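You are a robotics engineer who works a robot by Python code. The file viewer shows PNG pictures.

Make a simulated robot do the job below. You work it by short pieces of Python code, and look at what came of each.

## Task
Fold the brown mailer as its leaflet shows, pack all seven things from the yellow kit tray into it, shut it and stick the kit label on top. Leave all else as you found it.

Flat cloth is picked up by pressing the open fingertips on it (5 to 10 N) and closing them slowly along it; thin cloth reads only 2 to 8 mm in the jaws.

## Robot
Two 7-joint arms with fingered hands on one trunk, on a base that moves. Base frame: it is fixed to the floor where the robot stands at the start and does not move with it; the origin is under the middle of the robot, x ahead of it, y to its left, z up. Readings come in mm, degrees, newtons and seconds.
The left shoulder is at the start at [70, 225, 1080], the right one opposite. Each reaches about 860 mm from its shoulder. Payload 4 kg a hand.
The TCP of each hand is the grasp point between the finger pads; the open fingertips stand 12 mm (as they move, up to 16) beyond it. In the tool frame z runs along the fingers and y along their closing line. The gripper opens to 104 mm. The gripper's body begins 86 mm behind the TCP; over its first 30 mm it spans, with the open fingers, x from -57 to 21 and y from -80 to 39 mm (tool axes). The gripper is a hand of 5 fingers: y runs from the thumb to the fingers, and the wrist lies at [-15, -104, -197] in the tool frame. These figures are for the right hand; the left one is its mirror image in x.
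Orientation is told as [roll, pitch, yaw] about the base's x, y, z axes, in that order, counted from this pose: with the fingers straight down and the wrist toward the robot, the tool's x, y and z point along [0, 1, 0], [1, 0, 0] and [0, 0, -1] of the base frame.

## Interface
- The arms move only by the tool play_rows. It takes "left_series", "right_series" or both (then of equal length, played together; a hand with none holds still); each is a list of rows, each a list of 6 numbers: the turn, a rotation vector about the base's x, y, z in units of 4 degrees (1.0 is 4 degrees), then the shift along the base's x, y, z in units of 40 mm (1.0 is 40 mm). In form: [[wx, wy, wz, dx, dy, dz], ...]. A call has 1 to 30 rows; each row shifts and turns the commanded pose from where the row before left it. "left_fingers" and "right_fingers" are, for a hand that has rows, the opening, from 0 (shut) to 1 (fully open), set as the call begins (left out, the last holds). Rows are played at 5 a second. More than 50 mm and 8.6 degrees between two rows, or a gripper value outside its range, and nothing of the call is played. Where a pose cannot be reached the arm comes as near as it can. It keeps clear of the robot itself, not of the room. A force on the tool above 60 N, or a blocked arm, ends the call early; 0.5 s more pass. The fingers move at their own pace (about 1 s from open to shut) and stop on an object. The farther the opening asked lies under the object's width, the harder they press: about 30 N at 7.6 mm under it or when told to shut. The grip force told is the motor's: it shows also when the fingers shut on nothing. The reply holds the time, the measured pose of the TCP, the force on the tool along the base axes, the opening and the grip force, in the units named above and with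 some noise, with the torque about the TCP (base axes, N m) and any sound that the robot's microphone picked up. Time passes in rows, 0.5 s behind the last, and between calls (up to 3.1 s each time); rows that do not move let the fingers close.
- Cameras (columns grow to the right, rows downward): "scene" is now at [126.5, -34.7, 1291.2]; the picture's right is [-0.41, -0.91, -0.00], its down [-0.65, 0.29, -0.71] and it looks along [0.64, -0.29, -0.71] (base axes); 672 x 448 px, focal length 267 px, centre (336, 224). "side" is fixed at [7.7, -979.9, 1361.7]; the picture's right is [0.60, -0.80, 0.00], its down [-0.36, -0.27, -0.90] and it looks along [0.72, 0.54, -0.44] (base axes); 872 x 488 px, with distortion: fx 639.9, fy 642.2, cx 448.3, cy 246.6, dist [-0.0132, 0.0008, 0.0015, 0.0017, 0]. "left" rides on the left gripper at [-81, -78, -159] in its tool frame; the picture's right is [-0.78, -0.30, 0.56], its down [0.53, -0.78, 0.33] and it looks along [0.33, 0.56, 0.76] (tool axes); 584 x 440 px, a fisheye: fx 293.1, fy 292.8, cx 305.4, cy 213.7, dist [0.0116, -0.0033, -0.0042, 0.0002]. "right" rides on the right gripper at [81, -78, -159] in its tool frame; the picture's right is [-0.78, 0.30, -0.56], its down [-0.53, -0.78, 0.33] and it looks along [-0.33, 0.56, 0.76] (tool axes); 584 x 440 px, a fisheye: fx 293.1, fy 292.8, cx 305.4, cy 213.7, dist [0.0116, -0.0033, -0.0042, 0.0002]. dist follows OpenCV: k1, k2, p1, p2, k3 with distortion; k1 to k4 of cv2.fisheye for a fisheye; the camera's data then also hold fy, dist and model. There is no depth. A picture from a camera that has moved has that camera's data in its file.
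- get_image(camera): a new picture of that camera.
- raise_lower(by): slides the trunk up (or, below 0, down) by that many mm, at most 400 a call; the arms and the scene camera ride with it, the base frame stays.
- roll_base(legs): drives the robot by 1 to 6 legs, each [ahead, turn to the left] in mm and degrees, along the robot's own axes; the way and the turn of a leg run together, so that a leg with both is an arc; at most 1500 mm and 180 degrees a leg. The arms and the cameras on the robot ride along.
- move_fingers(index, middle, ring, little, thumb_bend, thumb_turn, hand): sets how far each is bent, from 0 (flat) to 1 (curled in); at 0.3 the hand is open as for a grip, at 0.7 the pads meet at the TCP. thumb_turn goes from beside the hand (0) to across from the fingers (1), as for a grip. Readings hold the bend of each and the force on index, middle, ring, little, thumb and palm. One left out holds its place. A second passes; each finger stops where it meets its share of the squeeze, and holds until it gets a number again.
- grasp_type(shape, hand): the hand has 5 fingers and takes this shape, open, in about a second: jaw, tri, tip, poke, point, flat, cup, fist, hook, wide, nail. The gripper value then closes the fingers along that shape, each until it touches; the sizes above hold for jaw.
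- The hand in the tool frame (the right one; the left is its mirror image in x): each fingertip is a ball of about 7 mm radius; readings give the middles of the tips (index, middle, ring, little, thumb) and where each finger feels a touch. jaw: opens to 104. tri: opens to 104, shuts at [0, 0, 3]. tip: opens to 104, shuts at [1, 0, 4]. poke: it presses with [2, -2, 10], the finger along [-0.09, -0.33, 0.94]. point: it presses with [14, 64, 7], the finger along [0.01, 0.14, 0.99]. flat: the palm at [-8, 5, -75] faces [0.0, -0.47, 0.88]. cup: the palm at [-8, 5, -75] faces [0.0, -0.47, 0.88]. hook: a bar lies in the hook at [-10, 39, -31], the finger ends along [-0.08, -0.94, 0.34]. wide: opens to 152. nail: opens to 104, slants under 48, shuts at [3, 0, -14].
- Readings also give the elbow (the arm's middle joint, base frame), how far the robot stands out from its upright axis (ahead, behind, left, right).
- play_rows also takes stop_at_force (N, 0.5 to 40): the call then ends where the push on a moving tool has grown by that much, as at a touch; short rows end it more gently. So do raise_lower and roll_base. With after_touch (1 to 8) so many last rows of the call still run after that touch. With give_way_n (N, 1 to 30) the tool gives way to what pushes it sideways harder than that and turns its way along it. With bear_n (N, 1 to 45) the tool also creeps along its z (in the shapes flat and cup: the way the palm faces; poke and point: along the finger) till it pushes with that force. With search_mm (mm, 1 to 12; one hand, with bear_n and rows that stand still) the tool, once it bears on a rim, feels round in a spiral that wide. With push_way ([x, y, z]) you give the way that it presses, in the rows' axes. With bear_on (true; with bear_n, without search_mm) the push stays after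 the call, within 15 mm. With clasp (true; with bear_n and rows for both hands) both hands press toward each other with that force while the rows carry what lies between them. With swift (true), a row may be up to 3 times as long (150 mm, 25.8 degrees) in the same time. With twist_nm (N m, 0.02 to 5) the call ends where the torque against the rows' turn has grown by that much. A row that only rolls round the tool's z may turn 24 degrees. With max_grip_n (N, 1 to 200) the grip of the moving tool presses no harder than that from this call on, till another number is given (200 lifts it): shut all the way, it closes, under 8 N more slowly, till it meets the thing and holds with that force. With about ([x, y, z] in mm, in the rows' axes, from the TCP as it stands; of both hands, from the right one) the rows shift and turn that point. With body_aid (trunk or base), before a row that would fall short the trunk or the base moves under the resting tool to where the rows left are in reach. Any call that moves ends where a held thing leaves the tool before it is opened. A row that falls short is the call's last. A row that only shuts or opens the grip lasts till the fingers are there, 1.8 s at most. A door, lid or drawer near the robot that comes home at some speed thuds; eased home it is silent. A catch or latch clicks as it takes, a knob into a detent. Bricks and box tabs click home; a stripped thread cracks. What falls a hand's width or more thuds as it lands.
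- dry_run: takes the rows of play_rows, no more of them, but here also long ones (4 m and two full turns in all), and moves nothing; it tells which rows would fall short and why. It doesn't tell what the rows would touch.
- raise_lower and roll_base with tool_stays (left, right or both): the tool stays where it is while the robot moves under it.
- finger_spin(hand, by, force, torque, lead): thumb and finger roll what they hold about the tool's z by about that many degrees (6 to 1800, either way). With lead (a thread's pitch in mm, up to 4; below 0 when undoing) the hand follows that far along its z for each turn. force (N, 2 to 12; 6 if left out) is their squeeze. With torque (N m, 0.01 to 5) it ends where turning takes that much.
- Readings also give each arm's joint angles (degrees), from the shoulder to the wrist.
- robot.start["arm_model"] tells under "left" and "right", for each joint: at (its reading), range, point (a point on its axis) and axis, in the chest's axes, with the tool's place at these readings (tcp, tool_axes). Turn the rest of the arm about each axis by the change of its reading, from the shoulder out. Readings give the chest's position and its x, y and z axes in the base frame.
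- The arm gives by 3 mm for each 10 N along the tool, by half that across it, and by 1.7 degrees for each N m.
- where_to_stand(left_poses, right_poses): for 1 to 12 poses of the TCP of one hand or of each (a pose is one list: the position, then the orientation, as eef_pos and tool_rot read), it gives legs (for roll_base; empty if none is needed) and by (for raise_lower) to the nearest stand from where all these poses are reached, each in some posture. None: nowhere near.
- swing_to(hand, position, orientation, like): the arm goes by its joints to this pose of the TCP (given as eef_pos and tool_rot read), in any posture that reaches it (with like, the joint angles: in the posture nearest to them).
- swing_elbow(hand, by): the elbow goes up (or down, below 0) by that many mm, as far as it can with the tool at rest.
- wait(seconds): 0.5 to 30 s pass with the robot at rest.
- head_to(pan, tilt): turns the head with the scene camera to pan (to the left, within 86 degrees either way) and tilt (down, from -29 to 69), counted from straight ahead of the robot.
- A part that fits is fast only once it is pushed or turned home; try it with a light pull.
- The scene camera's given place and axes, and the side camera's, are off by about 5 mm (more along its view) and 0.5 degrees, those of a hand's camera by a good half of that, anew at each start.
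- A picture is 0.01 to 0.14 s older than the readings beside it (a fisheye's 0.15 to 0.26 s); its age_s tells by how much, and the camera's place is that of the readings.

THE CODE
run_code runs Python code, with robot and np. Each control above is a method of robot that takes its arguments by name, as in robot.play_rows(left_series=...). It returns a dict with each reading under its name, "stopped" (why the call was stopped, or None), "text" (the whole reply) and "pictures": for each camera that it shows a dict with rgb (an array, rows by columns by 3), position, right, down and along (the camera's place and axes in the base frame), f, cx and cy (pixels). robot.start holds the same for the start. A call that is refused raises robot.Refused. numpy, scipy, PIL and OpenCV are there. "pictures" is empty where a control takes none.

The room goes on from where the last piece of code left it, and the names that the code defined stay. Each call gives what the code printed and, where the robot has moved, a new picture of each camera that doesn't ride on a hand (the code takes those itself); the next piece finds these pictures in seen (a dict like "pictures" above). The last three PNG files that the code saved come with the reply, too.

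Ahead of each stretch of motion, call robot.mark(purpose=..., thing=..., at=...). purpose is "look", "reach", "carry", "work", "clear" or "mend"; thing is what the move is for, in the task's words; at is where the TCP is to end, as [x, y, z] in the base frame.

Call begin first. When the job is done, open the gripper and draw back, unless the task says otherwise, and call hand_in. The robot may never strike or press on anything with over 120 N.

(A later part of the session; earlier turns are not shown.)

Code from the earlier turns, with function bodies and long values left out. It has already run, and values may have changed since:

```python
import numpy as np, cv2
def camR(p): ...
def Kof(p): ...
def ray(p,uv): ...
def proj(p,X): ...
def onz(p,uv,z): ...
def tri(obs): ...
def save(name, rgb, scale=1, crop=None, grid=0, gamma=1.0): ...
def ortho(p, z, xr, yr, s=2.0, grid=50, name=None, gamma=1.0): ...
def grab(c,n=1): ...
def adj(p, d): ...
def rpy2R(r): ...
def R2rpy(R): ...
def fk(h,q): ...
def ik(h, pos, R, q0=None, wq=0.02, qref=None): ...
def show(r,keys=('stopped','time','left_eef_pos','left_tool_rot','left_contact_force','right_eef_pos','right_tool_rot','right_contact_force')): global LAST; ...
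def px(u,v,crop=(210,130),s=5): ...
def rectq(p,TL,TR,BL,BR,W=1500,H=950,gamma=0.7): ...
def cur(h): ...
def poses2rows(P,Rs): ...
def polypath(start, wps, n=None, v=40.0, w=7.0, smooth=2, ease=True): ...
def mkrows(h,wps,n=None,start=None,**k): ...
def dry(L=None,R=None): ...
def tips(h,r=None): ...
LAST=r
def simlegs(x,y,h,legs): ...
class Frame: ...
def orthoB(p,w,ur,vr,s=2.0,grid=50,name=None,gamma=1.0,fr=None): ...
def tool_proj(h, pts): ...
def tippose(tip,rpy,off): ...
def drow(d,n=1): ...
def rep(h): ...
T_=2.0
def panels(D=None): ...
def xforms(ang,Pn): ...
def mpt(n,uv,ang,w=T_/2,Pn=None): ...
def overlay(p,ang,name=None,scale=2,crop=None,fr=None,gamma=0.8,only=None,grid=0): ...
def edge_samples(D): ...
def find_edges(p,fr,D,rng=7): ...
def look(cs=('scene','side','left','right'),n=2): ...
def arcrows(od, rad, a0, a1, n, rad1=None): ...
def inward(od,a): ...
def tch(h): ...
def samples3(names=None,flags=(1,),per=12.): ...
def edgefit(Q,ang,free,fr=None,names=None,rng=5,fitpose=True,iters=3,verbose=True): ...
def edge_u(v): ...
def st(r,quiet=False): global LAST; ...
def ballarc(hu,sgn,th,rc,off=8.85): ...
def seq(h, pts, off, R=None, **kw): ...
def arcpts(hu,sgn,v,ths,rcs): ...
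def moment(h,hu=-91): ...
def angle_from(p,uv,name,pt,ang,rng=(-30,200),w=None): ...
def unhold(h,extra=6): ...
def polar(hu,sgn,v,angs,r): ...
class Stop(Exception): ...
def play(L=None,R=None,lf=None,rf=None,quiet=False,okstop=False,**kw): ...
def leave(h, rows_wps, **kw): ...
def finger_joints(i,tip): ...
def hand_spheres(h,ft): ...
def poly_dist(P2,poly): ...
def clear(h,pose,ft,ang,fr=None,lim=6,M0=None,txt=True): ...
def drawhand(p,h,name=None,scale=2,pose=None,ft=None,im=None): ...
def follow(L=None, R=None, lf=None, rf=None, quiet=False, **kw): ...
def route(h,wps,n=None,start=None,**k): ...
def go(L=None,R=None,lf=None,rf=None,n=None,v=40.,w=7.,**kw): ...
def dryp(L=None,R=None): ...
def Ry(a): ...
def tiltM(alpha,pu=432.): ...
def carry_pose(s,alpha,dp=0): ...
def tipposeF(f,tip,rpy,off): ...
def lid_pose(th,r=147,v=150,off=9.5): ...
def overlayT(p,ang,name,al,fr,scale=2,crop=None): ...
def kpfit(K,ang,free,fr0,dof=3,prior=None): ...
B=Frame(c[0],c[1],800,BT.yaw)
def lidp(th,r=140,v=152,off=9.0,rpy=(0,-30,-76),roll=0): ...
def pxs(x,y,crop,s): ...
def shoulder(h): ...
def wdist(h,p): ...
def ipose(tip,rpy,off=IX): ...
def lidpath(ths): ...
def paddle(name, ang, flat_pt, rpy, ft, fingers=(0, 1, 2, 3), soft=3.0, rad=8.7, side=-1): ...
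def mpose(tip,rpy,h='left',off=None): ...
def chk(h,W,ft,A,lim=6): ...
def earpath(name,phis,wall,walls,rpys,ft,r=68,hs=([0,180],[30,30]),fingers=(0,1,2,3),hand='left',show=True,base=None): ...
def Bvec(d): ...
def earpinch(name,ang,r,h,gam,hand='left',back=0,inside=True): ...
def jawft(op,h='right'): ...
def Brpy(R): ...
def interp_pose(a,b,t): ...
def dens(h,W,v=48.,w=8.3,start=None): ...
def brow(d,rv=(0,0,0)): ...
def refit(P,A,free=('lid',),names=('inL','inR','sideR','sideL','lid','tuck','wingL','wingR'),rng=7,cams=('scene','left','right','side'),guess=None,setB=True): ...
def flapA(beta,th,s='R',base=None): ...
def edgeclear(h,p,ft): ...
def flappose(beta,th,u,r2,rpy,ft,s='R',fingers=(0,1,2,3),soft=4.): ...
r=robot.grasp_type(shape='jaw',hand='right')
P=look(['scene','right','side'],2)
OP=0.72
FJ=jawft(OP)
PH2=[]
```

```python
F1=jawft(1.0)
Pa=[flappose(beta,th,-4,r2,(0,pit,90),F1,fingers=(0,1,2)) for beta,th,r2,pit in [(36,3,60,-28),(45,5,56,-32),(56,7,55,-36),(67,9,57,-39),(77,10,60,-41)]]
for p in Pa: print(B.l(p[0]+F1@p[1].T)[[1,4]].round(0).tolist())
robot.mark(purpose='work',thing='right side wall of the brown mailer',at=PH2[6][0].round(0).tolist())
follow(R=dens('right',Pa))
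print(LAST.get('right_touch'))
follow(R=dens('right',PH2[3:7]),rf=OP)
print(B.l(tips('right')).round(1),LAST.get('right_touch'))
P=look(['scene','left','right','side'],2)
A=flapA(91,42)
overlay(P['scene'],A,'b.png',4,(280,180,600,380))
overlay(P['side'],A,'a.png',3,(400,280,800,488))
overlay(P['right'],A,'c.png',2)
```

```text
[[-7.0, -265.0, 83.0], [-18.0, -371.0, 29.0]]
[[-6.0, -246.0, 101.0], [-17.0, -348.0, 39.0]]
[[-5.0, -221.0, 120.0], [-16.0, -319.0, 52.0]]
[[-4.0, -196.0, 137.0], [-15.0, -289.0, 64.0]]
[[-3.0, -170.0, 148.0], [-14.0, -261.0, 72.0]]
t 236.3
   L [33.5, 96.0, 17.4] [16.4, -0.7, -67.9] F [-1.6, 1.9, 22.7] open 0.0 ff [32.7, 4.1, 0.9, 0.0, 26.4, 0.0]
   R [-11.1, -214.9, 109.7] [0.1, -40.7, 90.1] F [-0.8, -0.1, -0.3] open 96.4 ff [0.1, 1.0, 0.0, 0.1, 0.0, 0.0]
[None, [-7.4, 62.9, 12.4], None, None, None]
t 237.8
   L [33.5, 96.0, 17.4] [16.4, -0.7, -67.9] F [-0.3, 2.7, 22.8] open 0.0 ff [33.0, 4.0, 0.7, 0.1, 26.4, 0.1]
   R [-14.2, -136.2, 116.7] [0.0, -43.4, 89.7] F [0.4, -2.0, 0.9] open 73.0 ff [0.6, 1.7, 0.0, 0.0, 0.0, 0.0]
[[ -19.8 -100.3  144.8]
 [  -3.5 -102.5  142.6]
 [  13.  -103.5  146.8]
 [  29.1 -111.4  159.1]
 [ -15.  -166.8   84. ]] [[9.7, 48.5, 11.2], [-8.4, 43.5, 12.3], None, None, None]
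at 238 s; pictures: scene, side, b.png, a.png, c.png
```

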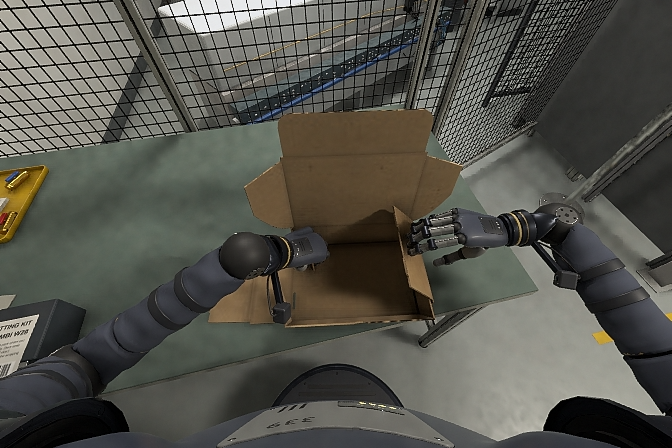

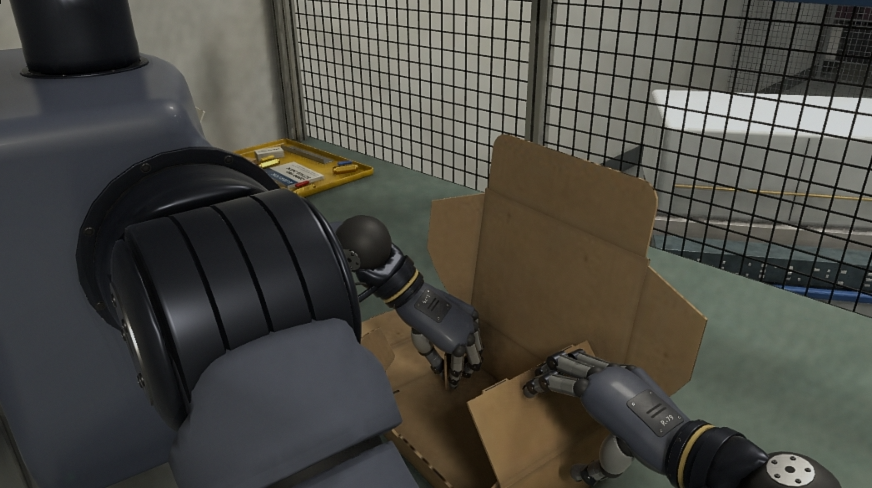

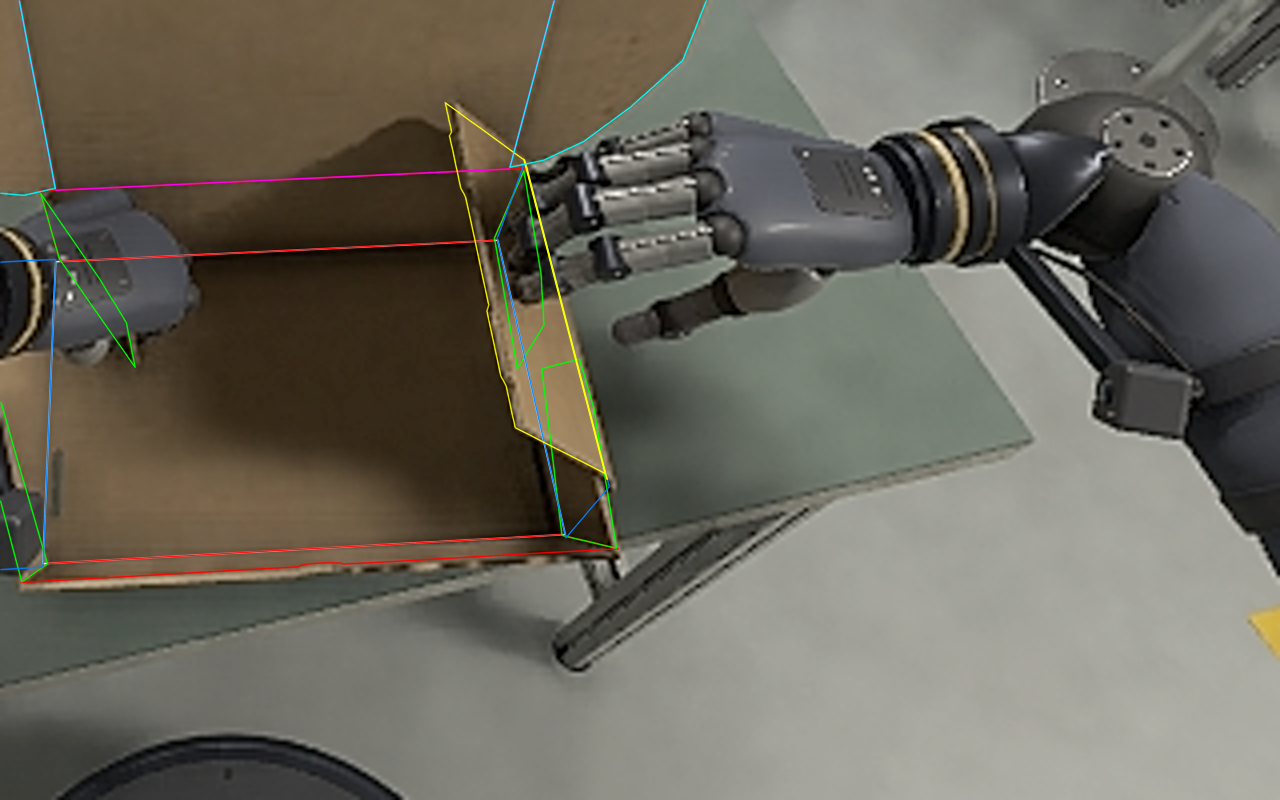

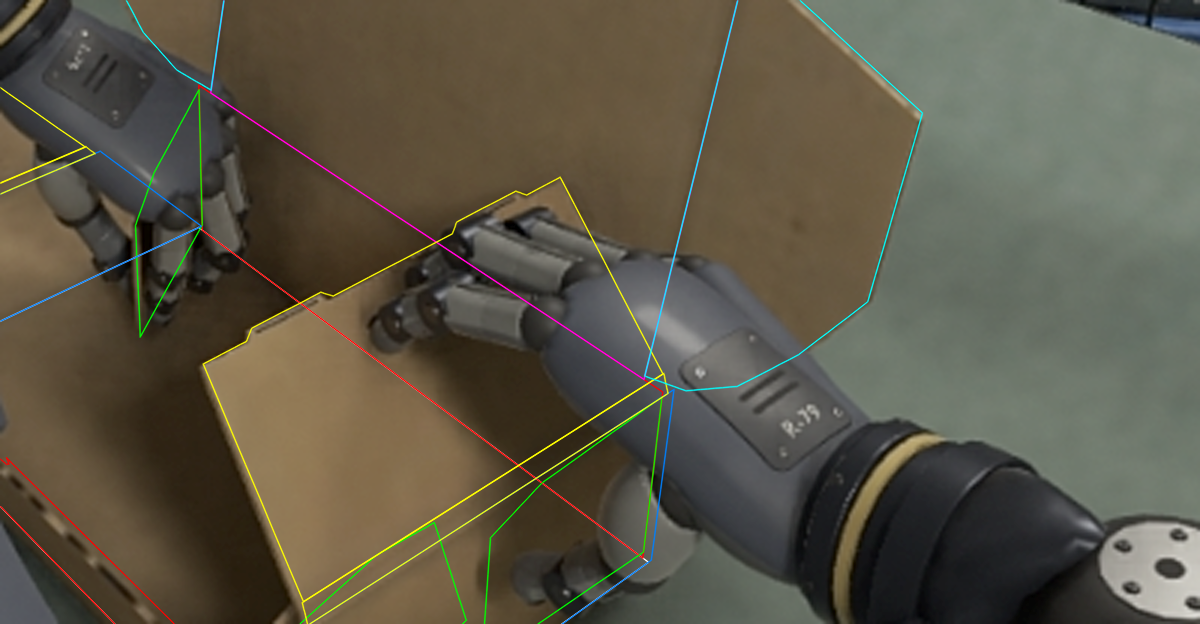

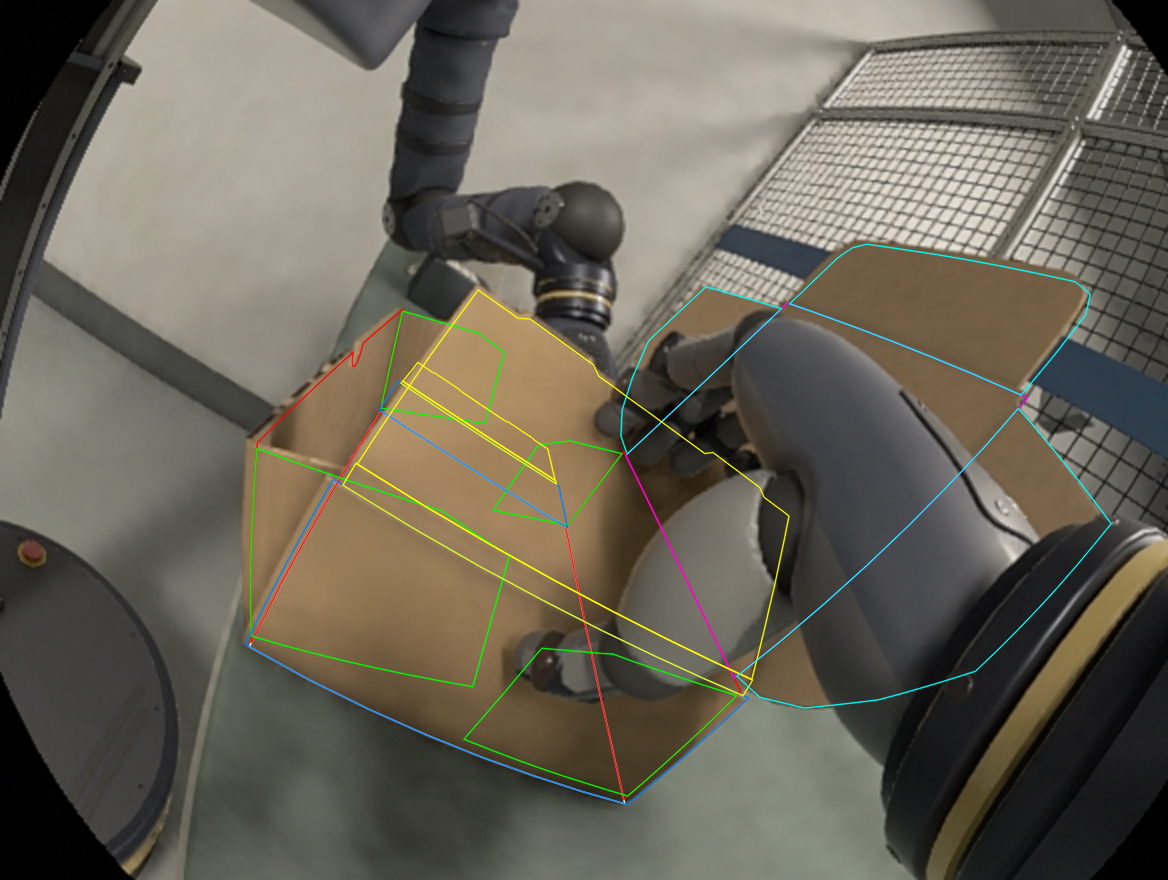

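```python
follow(R=dens('right',PH2[7:10]))
print(B.l(tips('right')).round(1),LAST.get('right_touch'))
P=look(['scene','left','right','side'],2)
A=flapA(90,88); A['front']=78
overlay(P['scene'],A,'b.png',4,(280,180,600,380))
overlay(P['left'],A,'a.png',2)
overlay(P['right'],A,'c.png',2)
```

```text
t 238.9
   L [33.5, 96.0, 17.4] [16.4, -0.7, -67.9] F [-0.8, 2.0, 22.2] open 0.0 ff [32.8, 4.0, 0.9, 0.0, 26.3, 0.0]
   R [-8.6, -111.3, 79.6] [-0.5, -33.0, 90.5] F [-1.0, -4.6, 6.1] open 74.6 ff [3.8, 2.2, 0.1, 0.0, 0.9, 0.1]
[[ -14.6  -71.9   99.9]
 [   2.   -70.1  101.3]
 [  18.2  -73.4  103.5]
 [  34.2  -78.9  117.1]
 [  -7.9 -148.3   52.7]] [[6.0, 42.3, 7.8], [-10.3, 47.3, 12.1], None, None, [-0.7, -40.9, 6.1]]
at 239 s; pictures: scene, side, b.png, a.png, c.png
```

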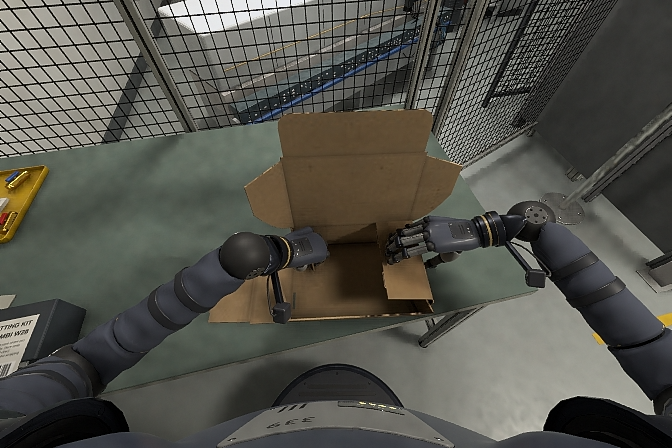

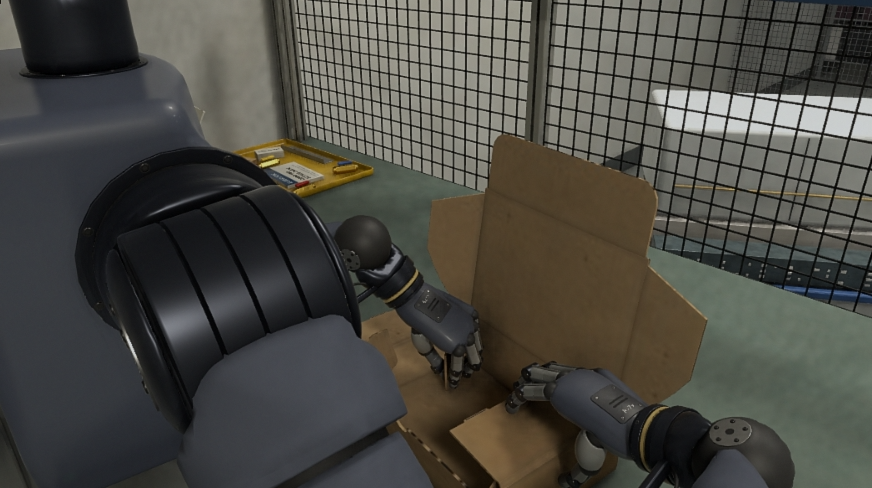

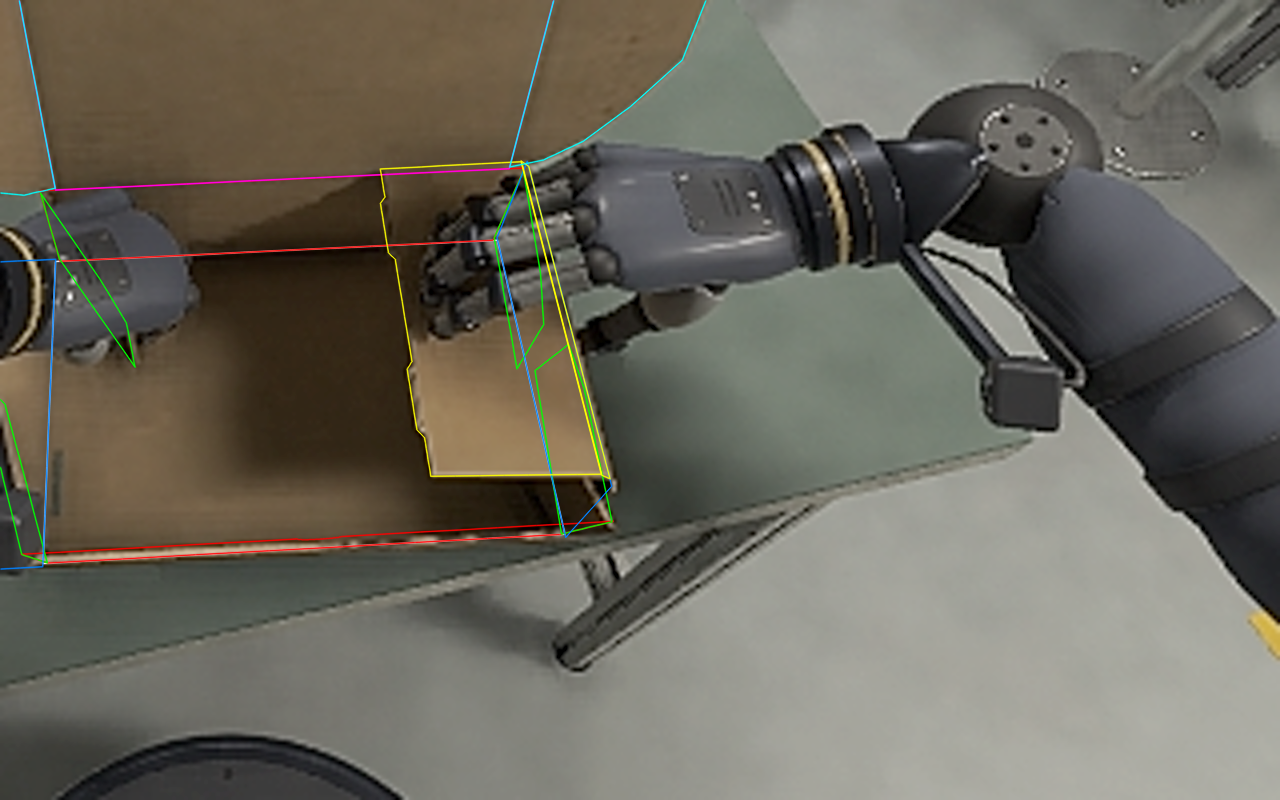

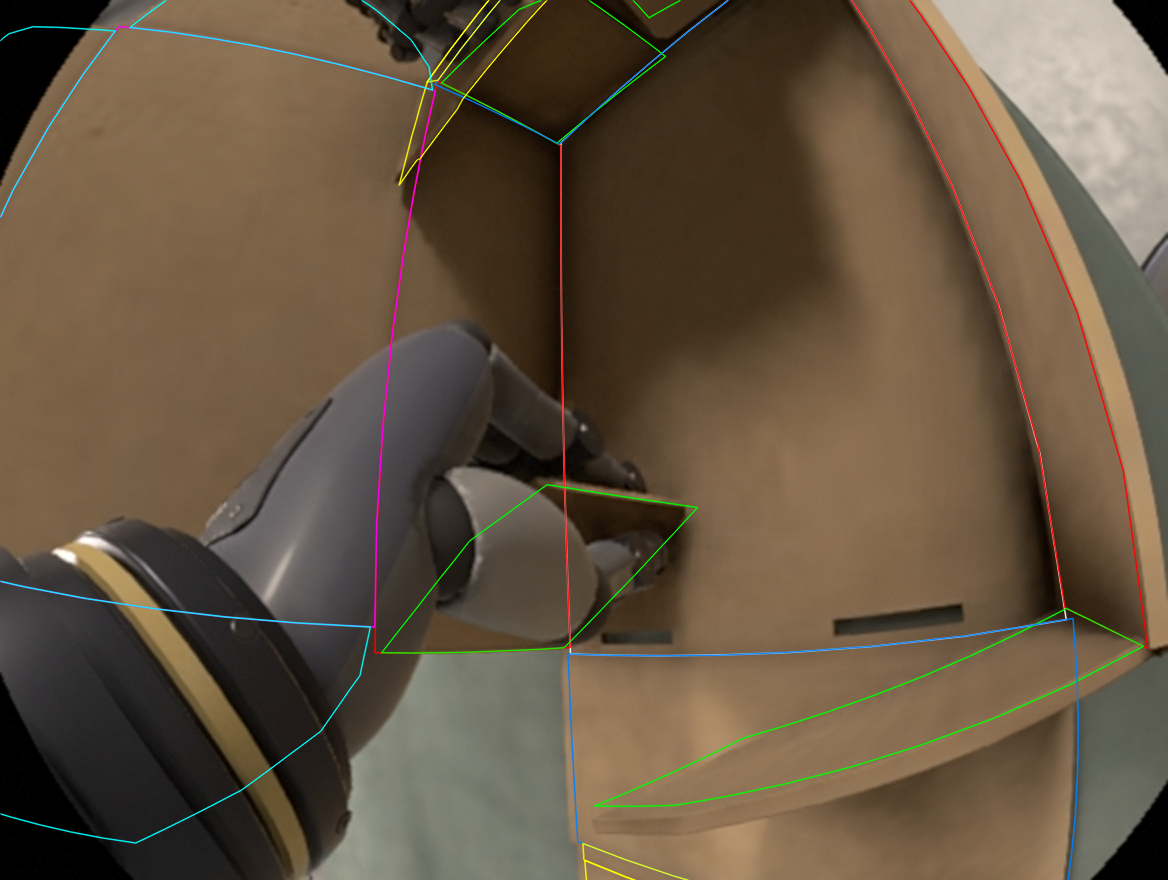

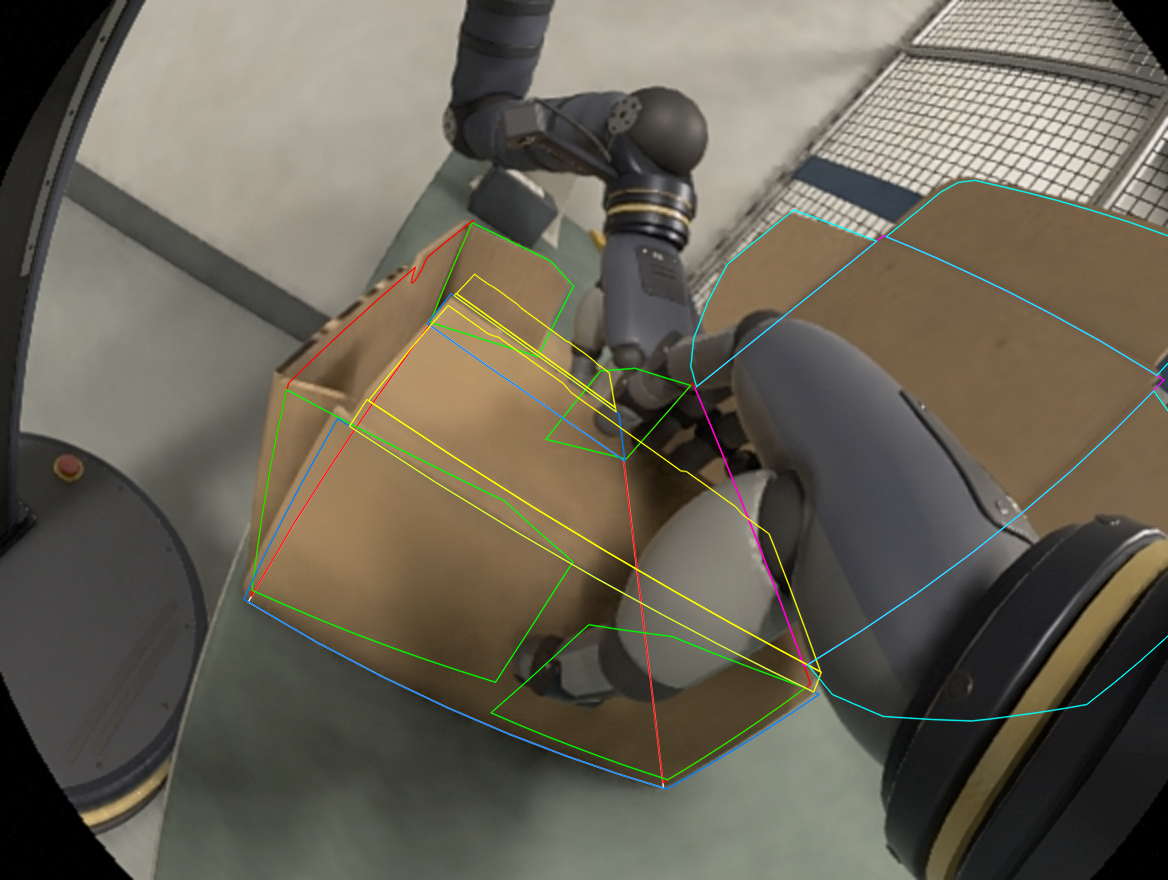

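```python
def wallpinch(th,r2,wt,beta=90,s='R',gap=1.0,u=-5,rimsplit=0.5):
    sg=-1 if s=='R' else 1; h='right' if s=='R' else 'left'
    A=flapA(beta,th,s); A['rim'+s]=th*rimsplit; A['in'+s]=th*(1-rimsplit); Tm=xforms(A,panels())
    M=Tm['in'+s]; f=M[:3,:3]@np.r_[0,sg*(230+r2),T_/2]+M[:3,3]-M[:3,2]*9.0
    M=Tm['side'+s]; t=M[:3,:3]@np.r_[0,sg*(138.5+wt),T_/2]+M[:3,3]-M[:3,2]*(8.8+gap)
    d=f-t; D=np.hypot(d[1],d[2]); op=(D-15)/104; pit=-np.degrees(np.arctan2(d[2],-sg*d[1]))
    R=B.rot([0,pit,-90*sg]); ft=jawft(op,h); c=(f+t)/2; c[0]=u
    mid=(ft[4]+(ft[0]+ft[1])/2)/2; mid[0]=0
    return (B.w(c)-R@mid,R),op,pit,A
STEPS=[]
for th,r2,wt in [(112,62,43),(124,62,41),(136,61,39),(148,60,36),(160,58,33),(171,57,30),(180,56,28)]:
    p,op,pit,A=wallpinch(th,r2,wt); STEPS.append((p,op)); A['front']=85
    print(th,round(op,2),round(pit,1),B.l(p[0]).round(0),clear('right',p,jawft(op),A,lim=6))
print(dryp(R=[PH2[10]]+[p for p,_ in STEPS]))
```

```text
112 0.65 -21.3 [  -5. -110.   62.] middle-inR:-0.4, index-inR:0.1, thumb-sideR:0.6, ring-inR:3.2, thumb-earFR:3.7
124 0.58 -14.6 [  -5. -112.   55.] middle-inR:-0.3, index-inR:0.1, thumb-sideR:0.6, ring-inR:3.1, thumb-earFR:3.6
136 0.5 -8.5 [  -5. -115.   48.] middle-inR:-0.2, index-inR:0.1, thumb-sideR:0.5, ring-inR:2.9, thumb-earFR:3.5
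148 0.4 -3.6 [  -5. -120.   42.] middle-inR:-0.1, index-inR:0.1, thumb-sideR:0.4, ring-inR:2.7, thumb-earFR:3.4
160 0.3 -0.6 [  -5. -125.   38.] middle-inR:0.1, index-inR:0.2, thumb-sideR:0.4, ring-inR:2.3, thumb-earFR:3.3
171 0.2 1.2 [  -5. -130.   34.] index-inR:0.2, middle-inR:0.2, thumb-sideR:0.4, ring-inR:1.9, thumb-earFR:3.3, little-inR:5.3
180 0.11 1.1 [  -5. -134.   32.] index-inR:0.3, middle-inR:0.3, thumb-sideR:0.4, ring-inR:1.4, middle-earBR:2.5, little-inR:3.0, thumb-earFR:3.3, ring-earBR:4.2, index-earFR:5.5
every row is in reach
at 239 s; pictures: scene, side
```

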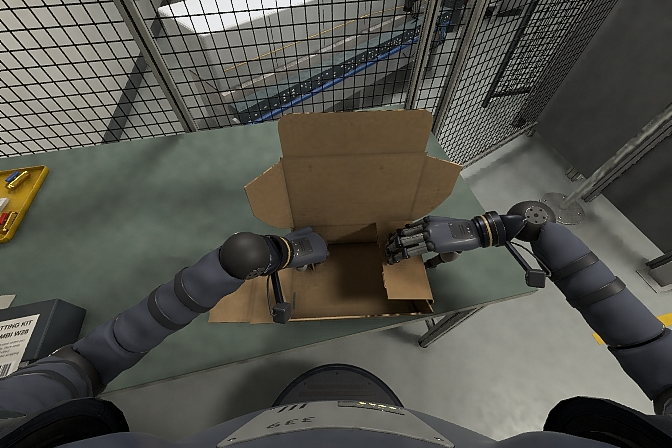

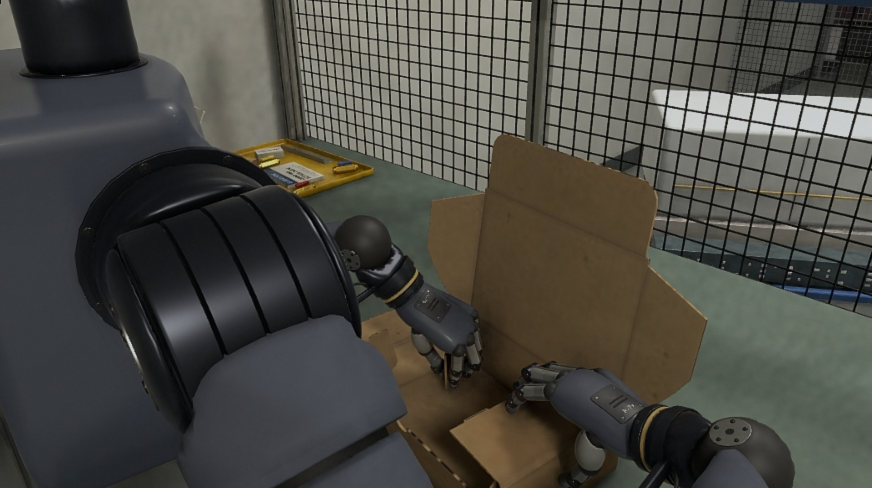

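```python
robot.mark(purpose='work',thing='right inner wall of the brown mailer',at=STEPS[-1][0][0].round(0).tolist())
follow(R=dens('right',[PH2[10],STEPS[0][0]]),rf=0.67)
print(B.l(tips('right'))[[0,1,4]].round(1).tolist())
follow(R=dens('right',[STEPS[1][0],STEPS[2][0]]),rf=0.52)
print(B.l(tips('right')).round(1),LAST.get('right_touch'))
P=look(['scene','left','right','side'],2)
A=flapA(90,134); A['front']=85
overlay(P['scene'],A,'b.png',4,(280,180,600,380))
save('a.png',P['left']['rgb'],4,(150,0,450,160),gamma=.6)
overlay(P['right'],A,'c.png',2)
```

```text
t 239.8
   L [33.4, 96.0, 17.4] [16.6, -0.8, -67.9] F [0.9, 1.6, 22.6] open 0.0 ff [33.2, 4.0, 0.9, 0.0, 26.1, 0.0]
   R [-7.1, -111.5, 68.7] [0.2, -22.4, 90.1] F [-4.4, -5.5, 15.6] open 69.1 ff [9.2, 4.8, 1.6, 0.0, 3.0, 0.0]
[[-13.8, -70.5, 81.1], [3.9, -68.5, 82.9], [-7.6, -147.5, 51.0]]
t 240.7
   L [33.5, 96.1, 17.4] [16.4, -0.9, -67.9] F [0.0, 2.2, 23.6] open 0.0 ff [30.5, 4.4, 1.1, 0.1, 26.2, 0.1]
   R [-4.2, -116.7, 48.7] [-0.1, -7.1, 89.4] F [-0.9, 1.1, 2.4] open 58.0 ff [2.4, 0.0, 0.0, 0.1, 1.1, 0.0]
[[ -10.5  -79.3   49.7]
 [   7.2  -77.4   49.9]
 [  23.3  -78.    53.4]
 [  38.7  -83.3   65. ]
 [  -5.  -148.    41.8]] [[5.4, 33.5, 8.3], None, None, None, [-0.2, -26.1, 3.4]]
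at 241 s; pictures: scene, side, b.png, a.png, c.png
```

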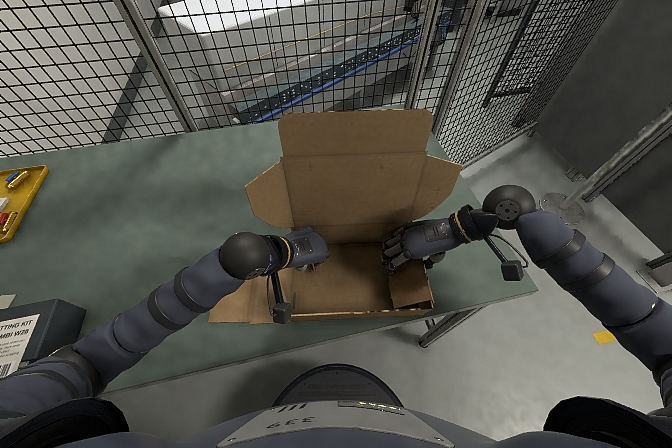

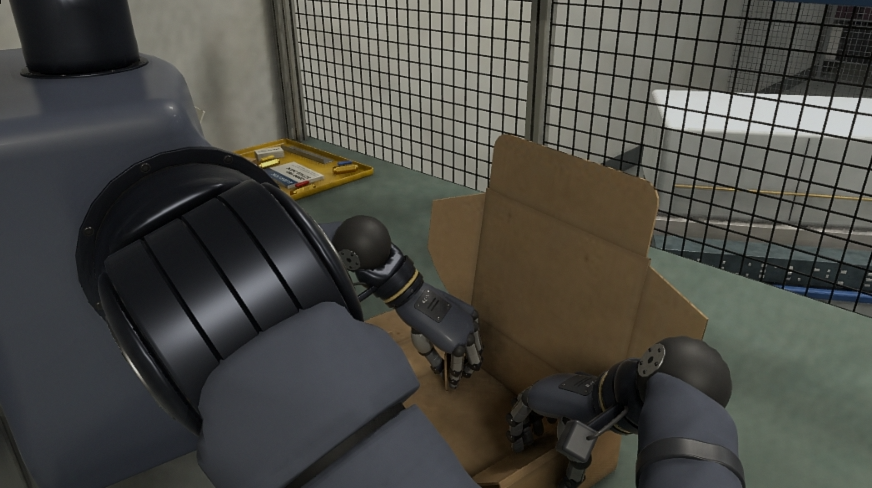

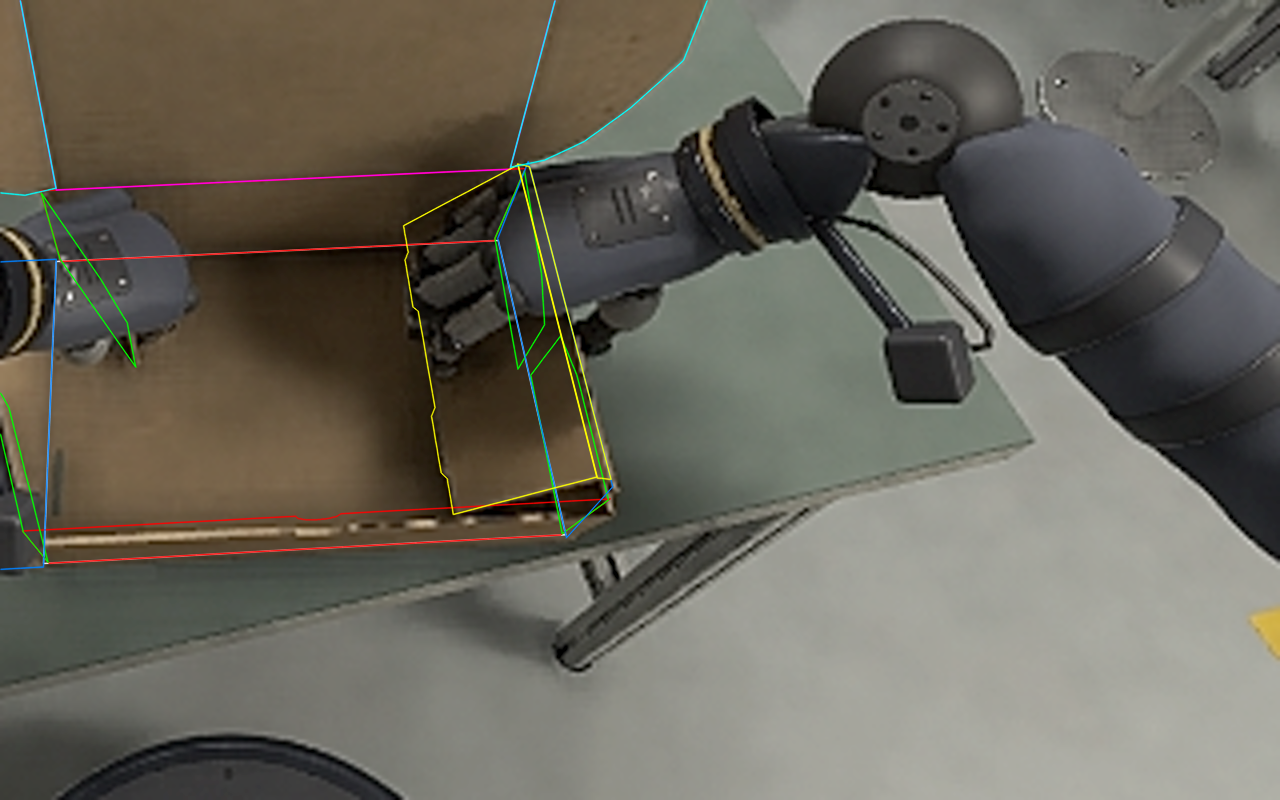

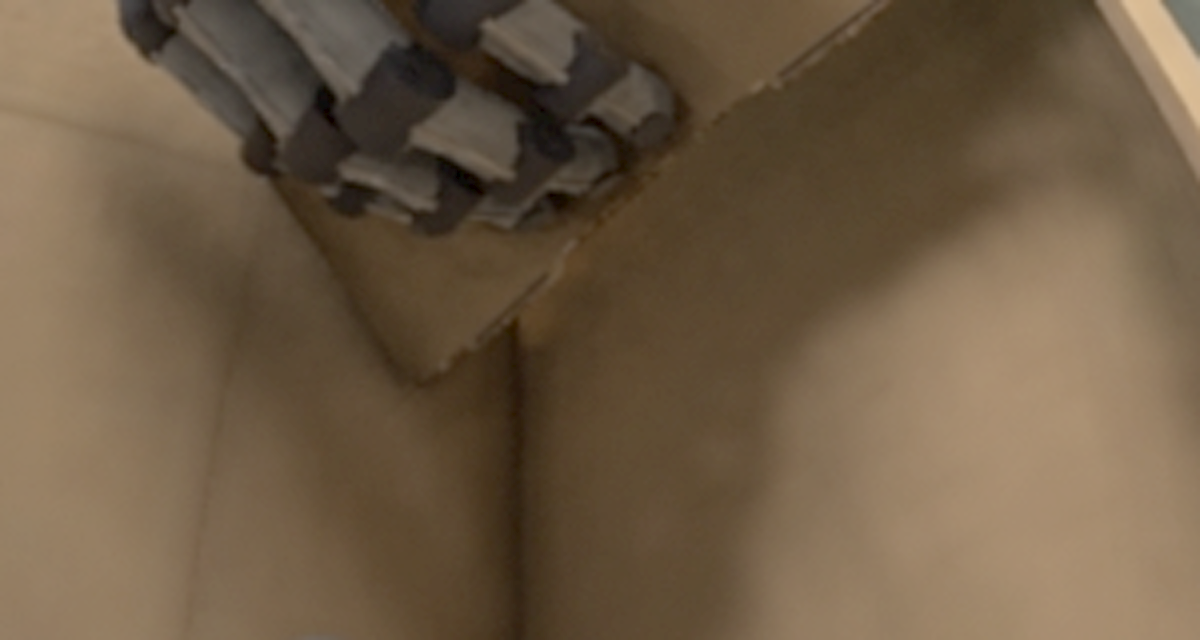

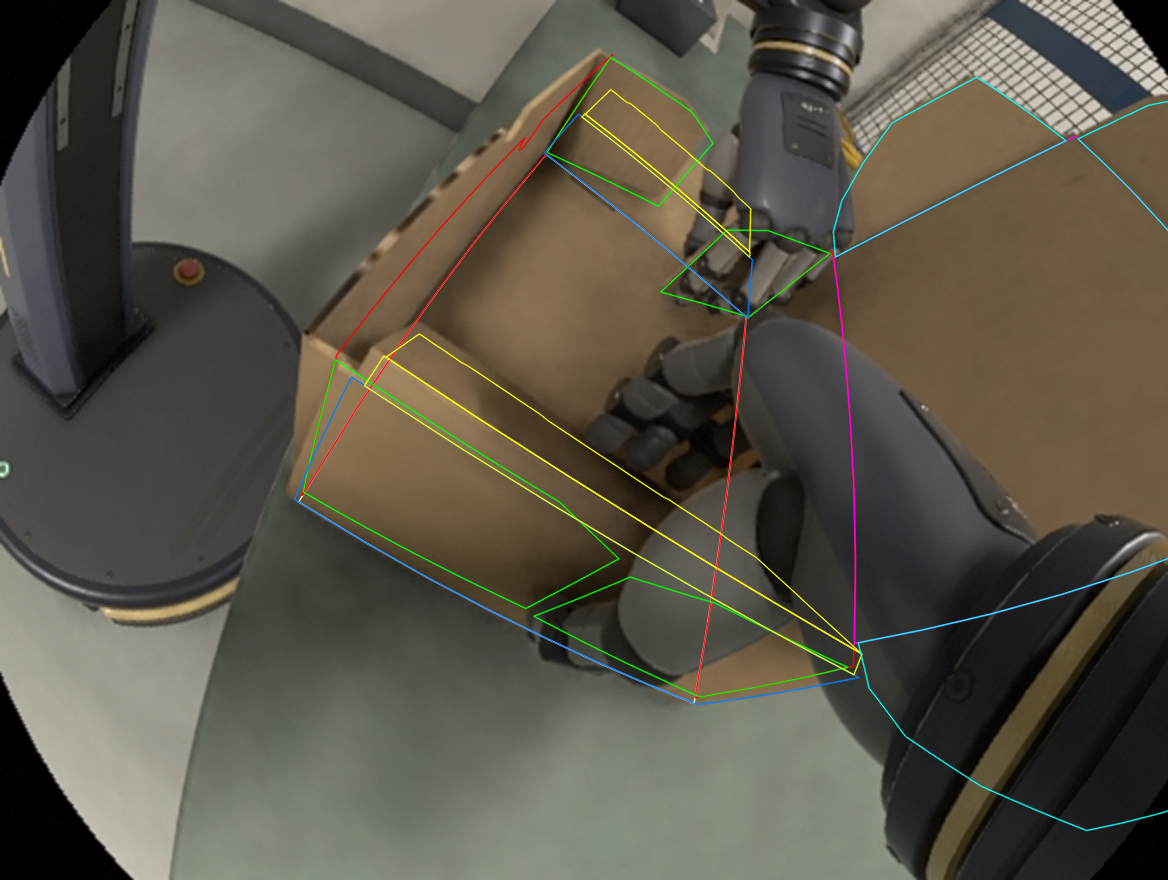

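```python
STEPS=[wallpinch(th,r2,wt)[:2] for th,r2,wt in [(148,58,38),(160,57,34),(171,56,31),(180,55,29)]]
print([round(o,2) for _,o in STEPS])
follow(R=dens('right',[STEPS[0][0],STEPS[1][0]]),rf=STEPS[1][1])
print(B.l(tips('right'))[[0,1,4]].round(1).tolist())
follow(R=dens('right',[STEPS[2][0],STEPS[3][0]]),rf=STEPS[3][1])
print(B.l(tips('right')).round(1),LAST.get('right_touch'))
P=look(['scene','left','right','side'],2)
A=flapA(90,178); A['front']=82
overlay(P['scene'],A,'b.png',4,(280,180,600,380))
save('a.png',P['left']['rgb'],4,(150,0,450,160),gamma=.6)
overlay(P['right'],A,'c.png',2)
```

```text
[np.float64(0.39), np.float64(0.29), np.float64(0.2), np.float64(0.11)]
t 241.7
   L [33.4, 96.1, 17.4] [16.4, -1.0, -68.0] F [-0.3, 0.0, 24.8] open 0.0 ff [30.3, 4.5, 1.1, 0.1, 26.0, 0.0]
   R [-5.4, -121.7, 41.8] [-0.1, -0.8, 90.2] F [1.5, 4.5, 9.4] open 48.3 ff [7.5, 2.4, 0.1, 0.0, 1.9, 0.0]
[[-11.3, -88.7, 38.3], [5.3, -87.6, 38.6], [-5.3, -149.1, 38.4]]
   >> stopped in row 2 (right hand): the held thing left the tool; the commanded pose is now the measured one
t 243.7
   L [33.3, 96.3, 17.4] [16.4, -1.0, -67.9] F [1.1, 0.4, 24.5] open 0.0 ff [30.0, 4.6, 1.2, 0.0, 25.0, 0.0]
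   R [-5.3, -130.2, 38.5] [-0.3, 0.3, 90.4] F [-0.6, 10.1, 14.6] open 49.5 ff [10.3, 4.8, 1.2, 0.1, 0.0, 0.0]
[[ -12.   -94.    34.2]
 [   5.2  -94.2   34.4]
 [  21.5  -95.6   38.3]
 [  37.3  -99.6   50.9]
 [  -5.2 -154.2   36.1]] [[6.5, 32.1, 6.1], [-10.8, 33.0, 6.4], [-27.2, 30.2, 3.5], None, None]
at 246 s; pictures: scene, side, b.png, a.png, c.png
```

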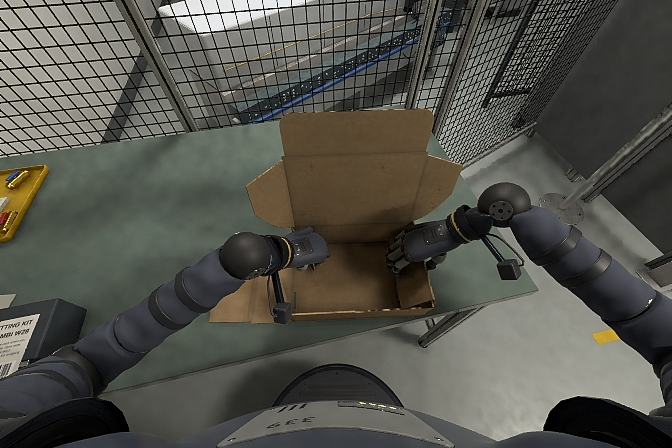

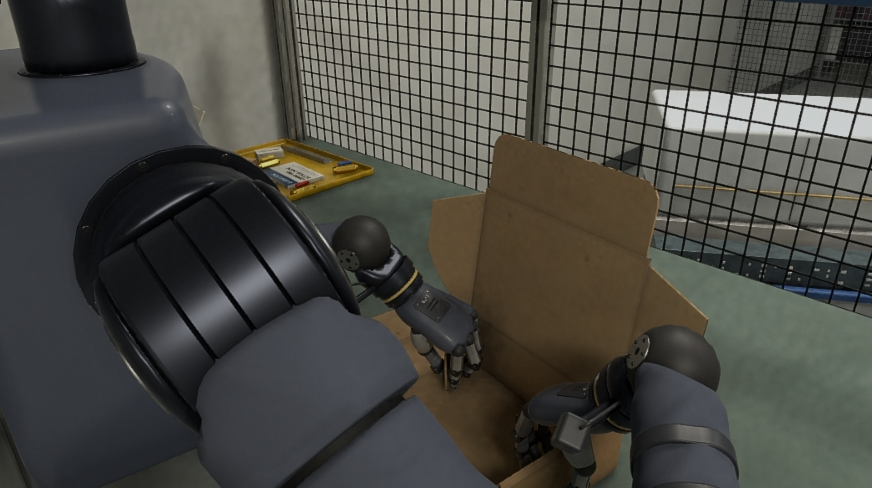

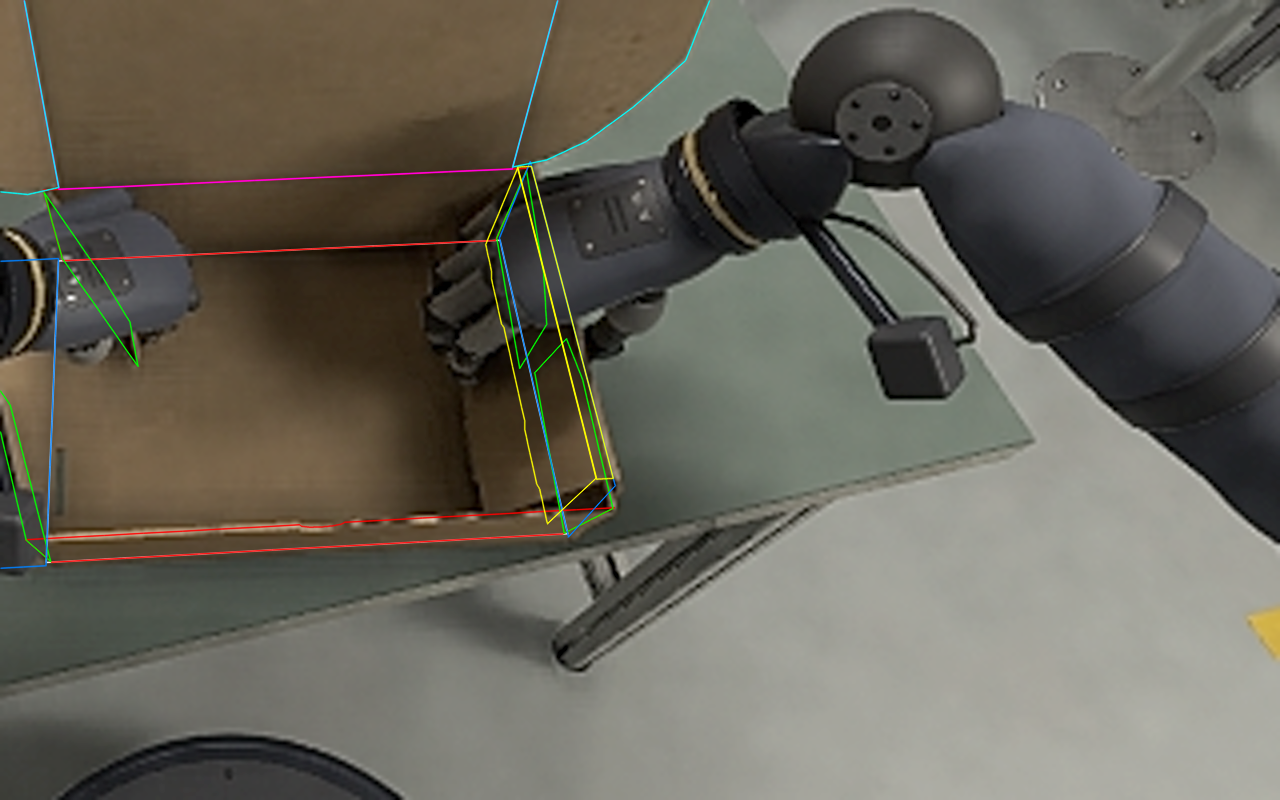

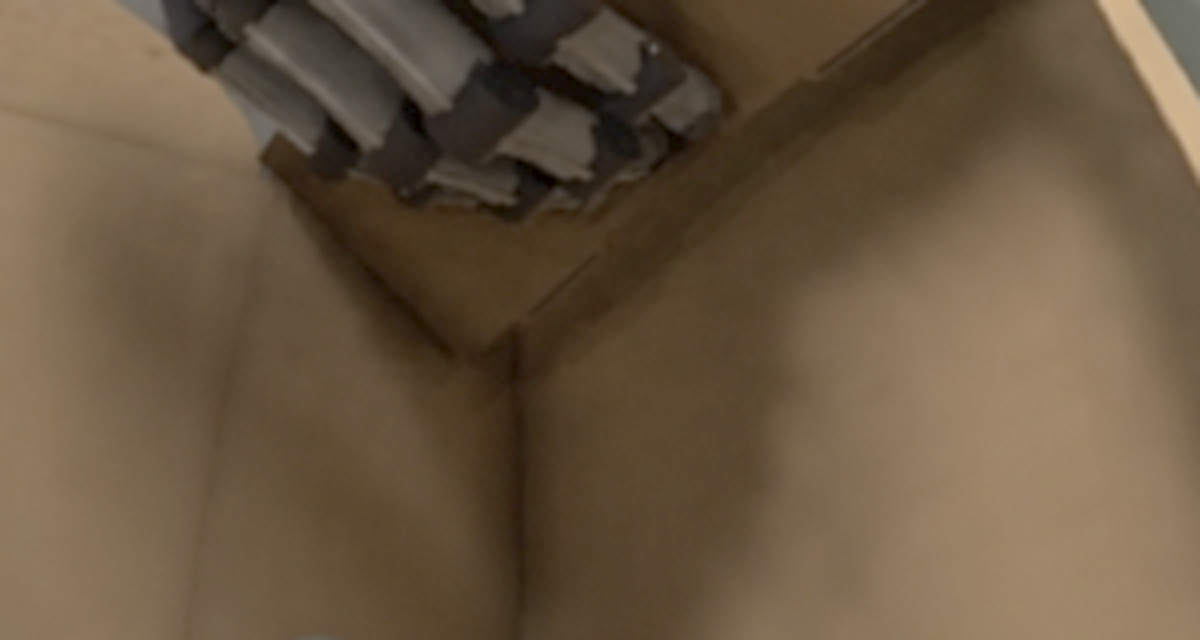

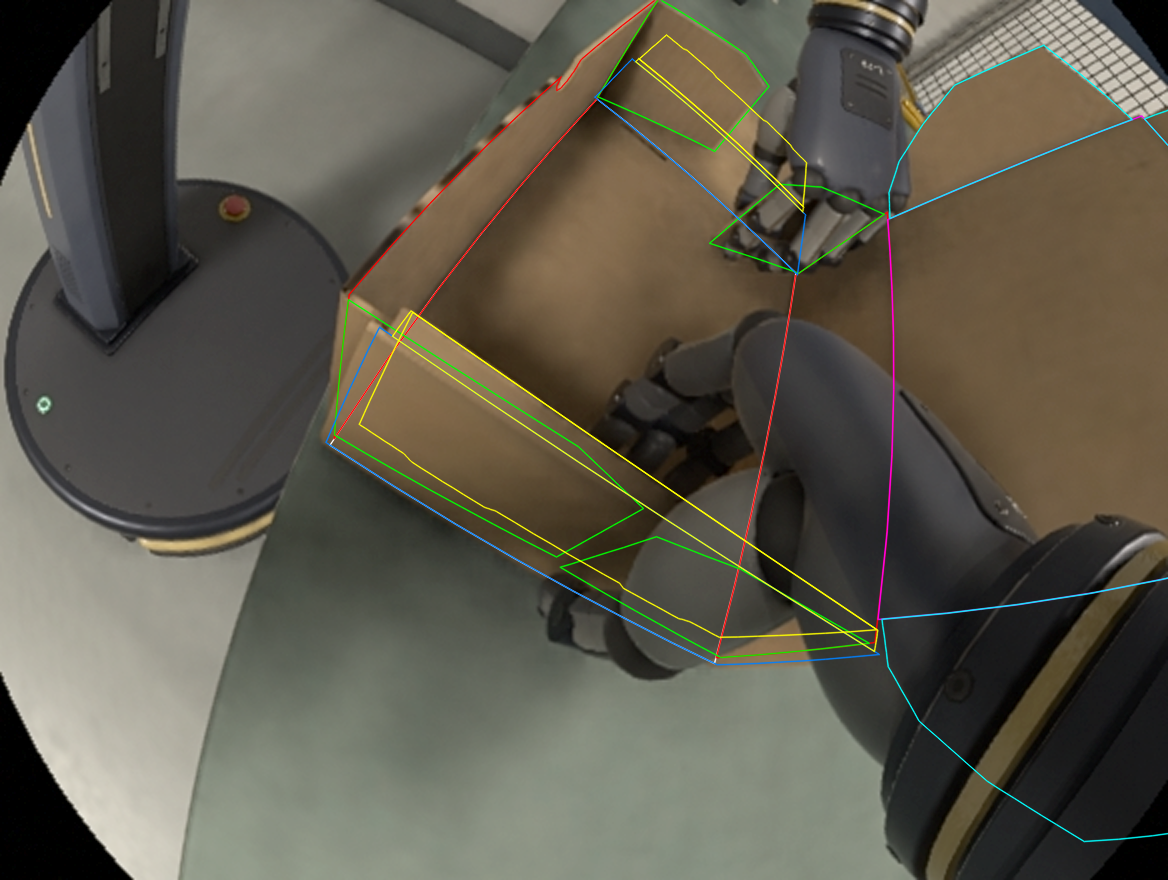

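```python
P=look(['scene','left','right','side'],6)
save('c.png',P['right']['rgb'],10,(150,125,260,215),gamma=.75,grid=10)
save('b.png',P['scene']['rgb'],14,(385,265,455,325),gamma=.6,grid=10)
save('a.png',P['left']['rgb'],7,(190,10,340,110),gamma=.55,grid=10)
```

```text
at 255 s; pictures: c.png, b.png, a.png
```

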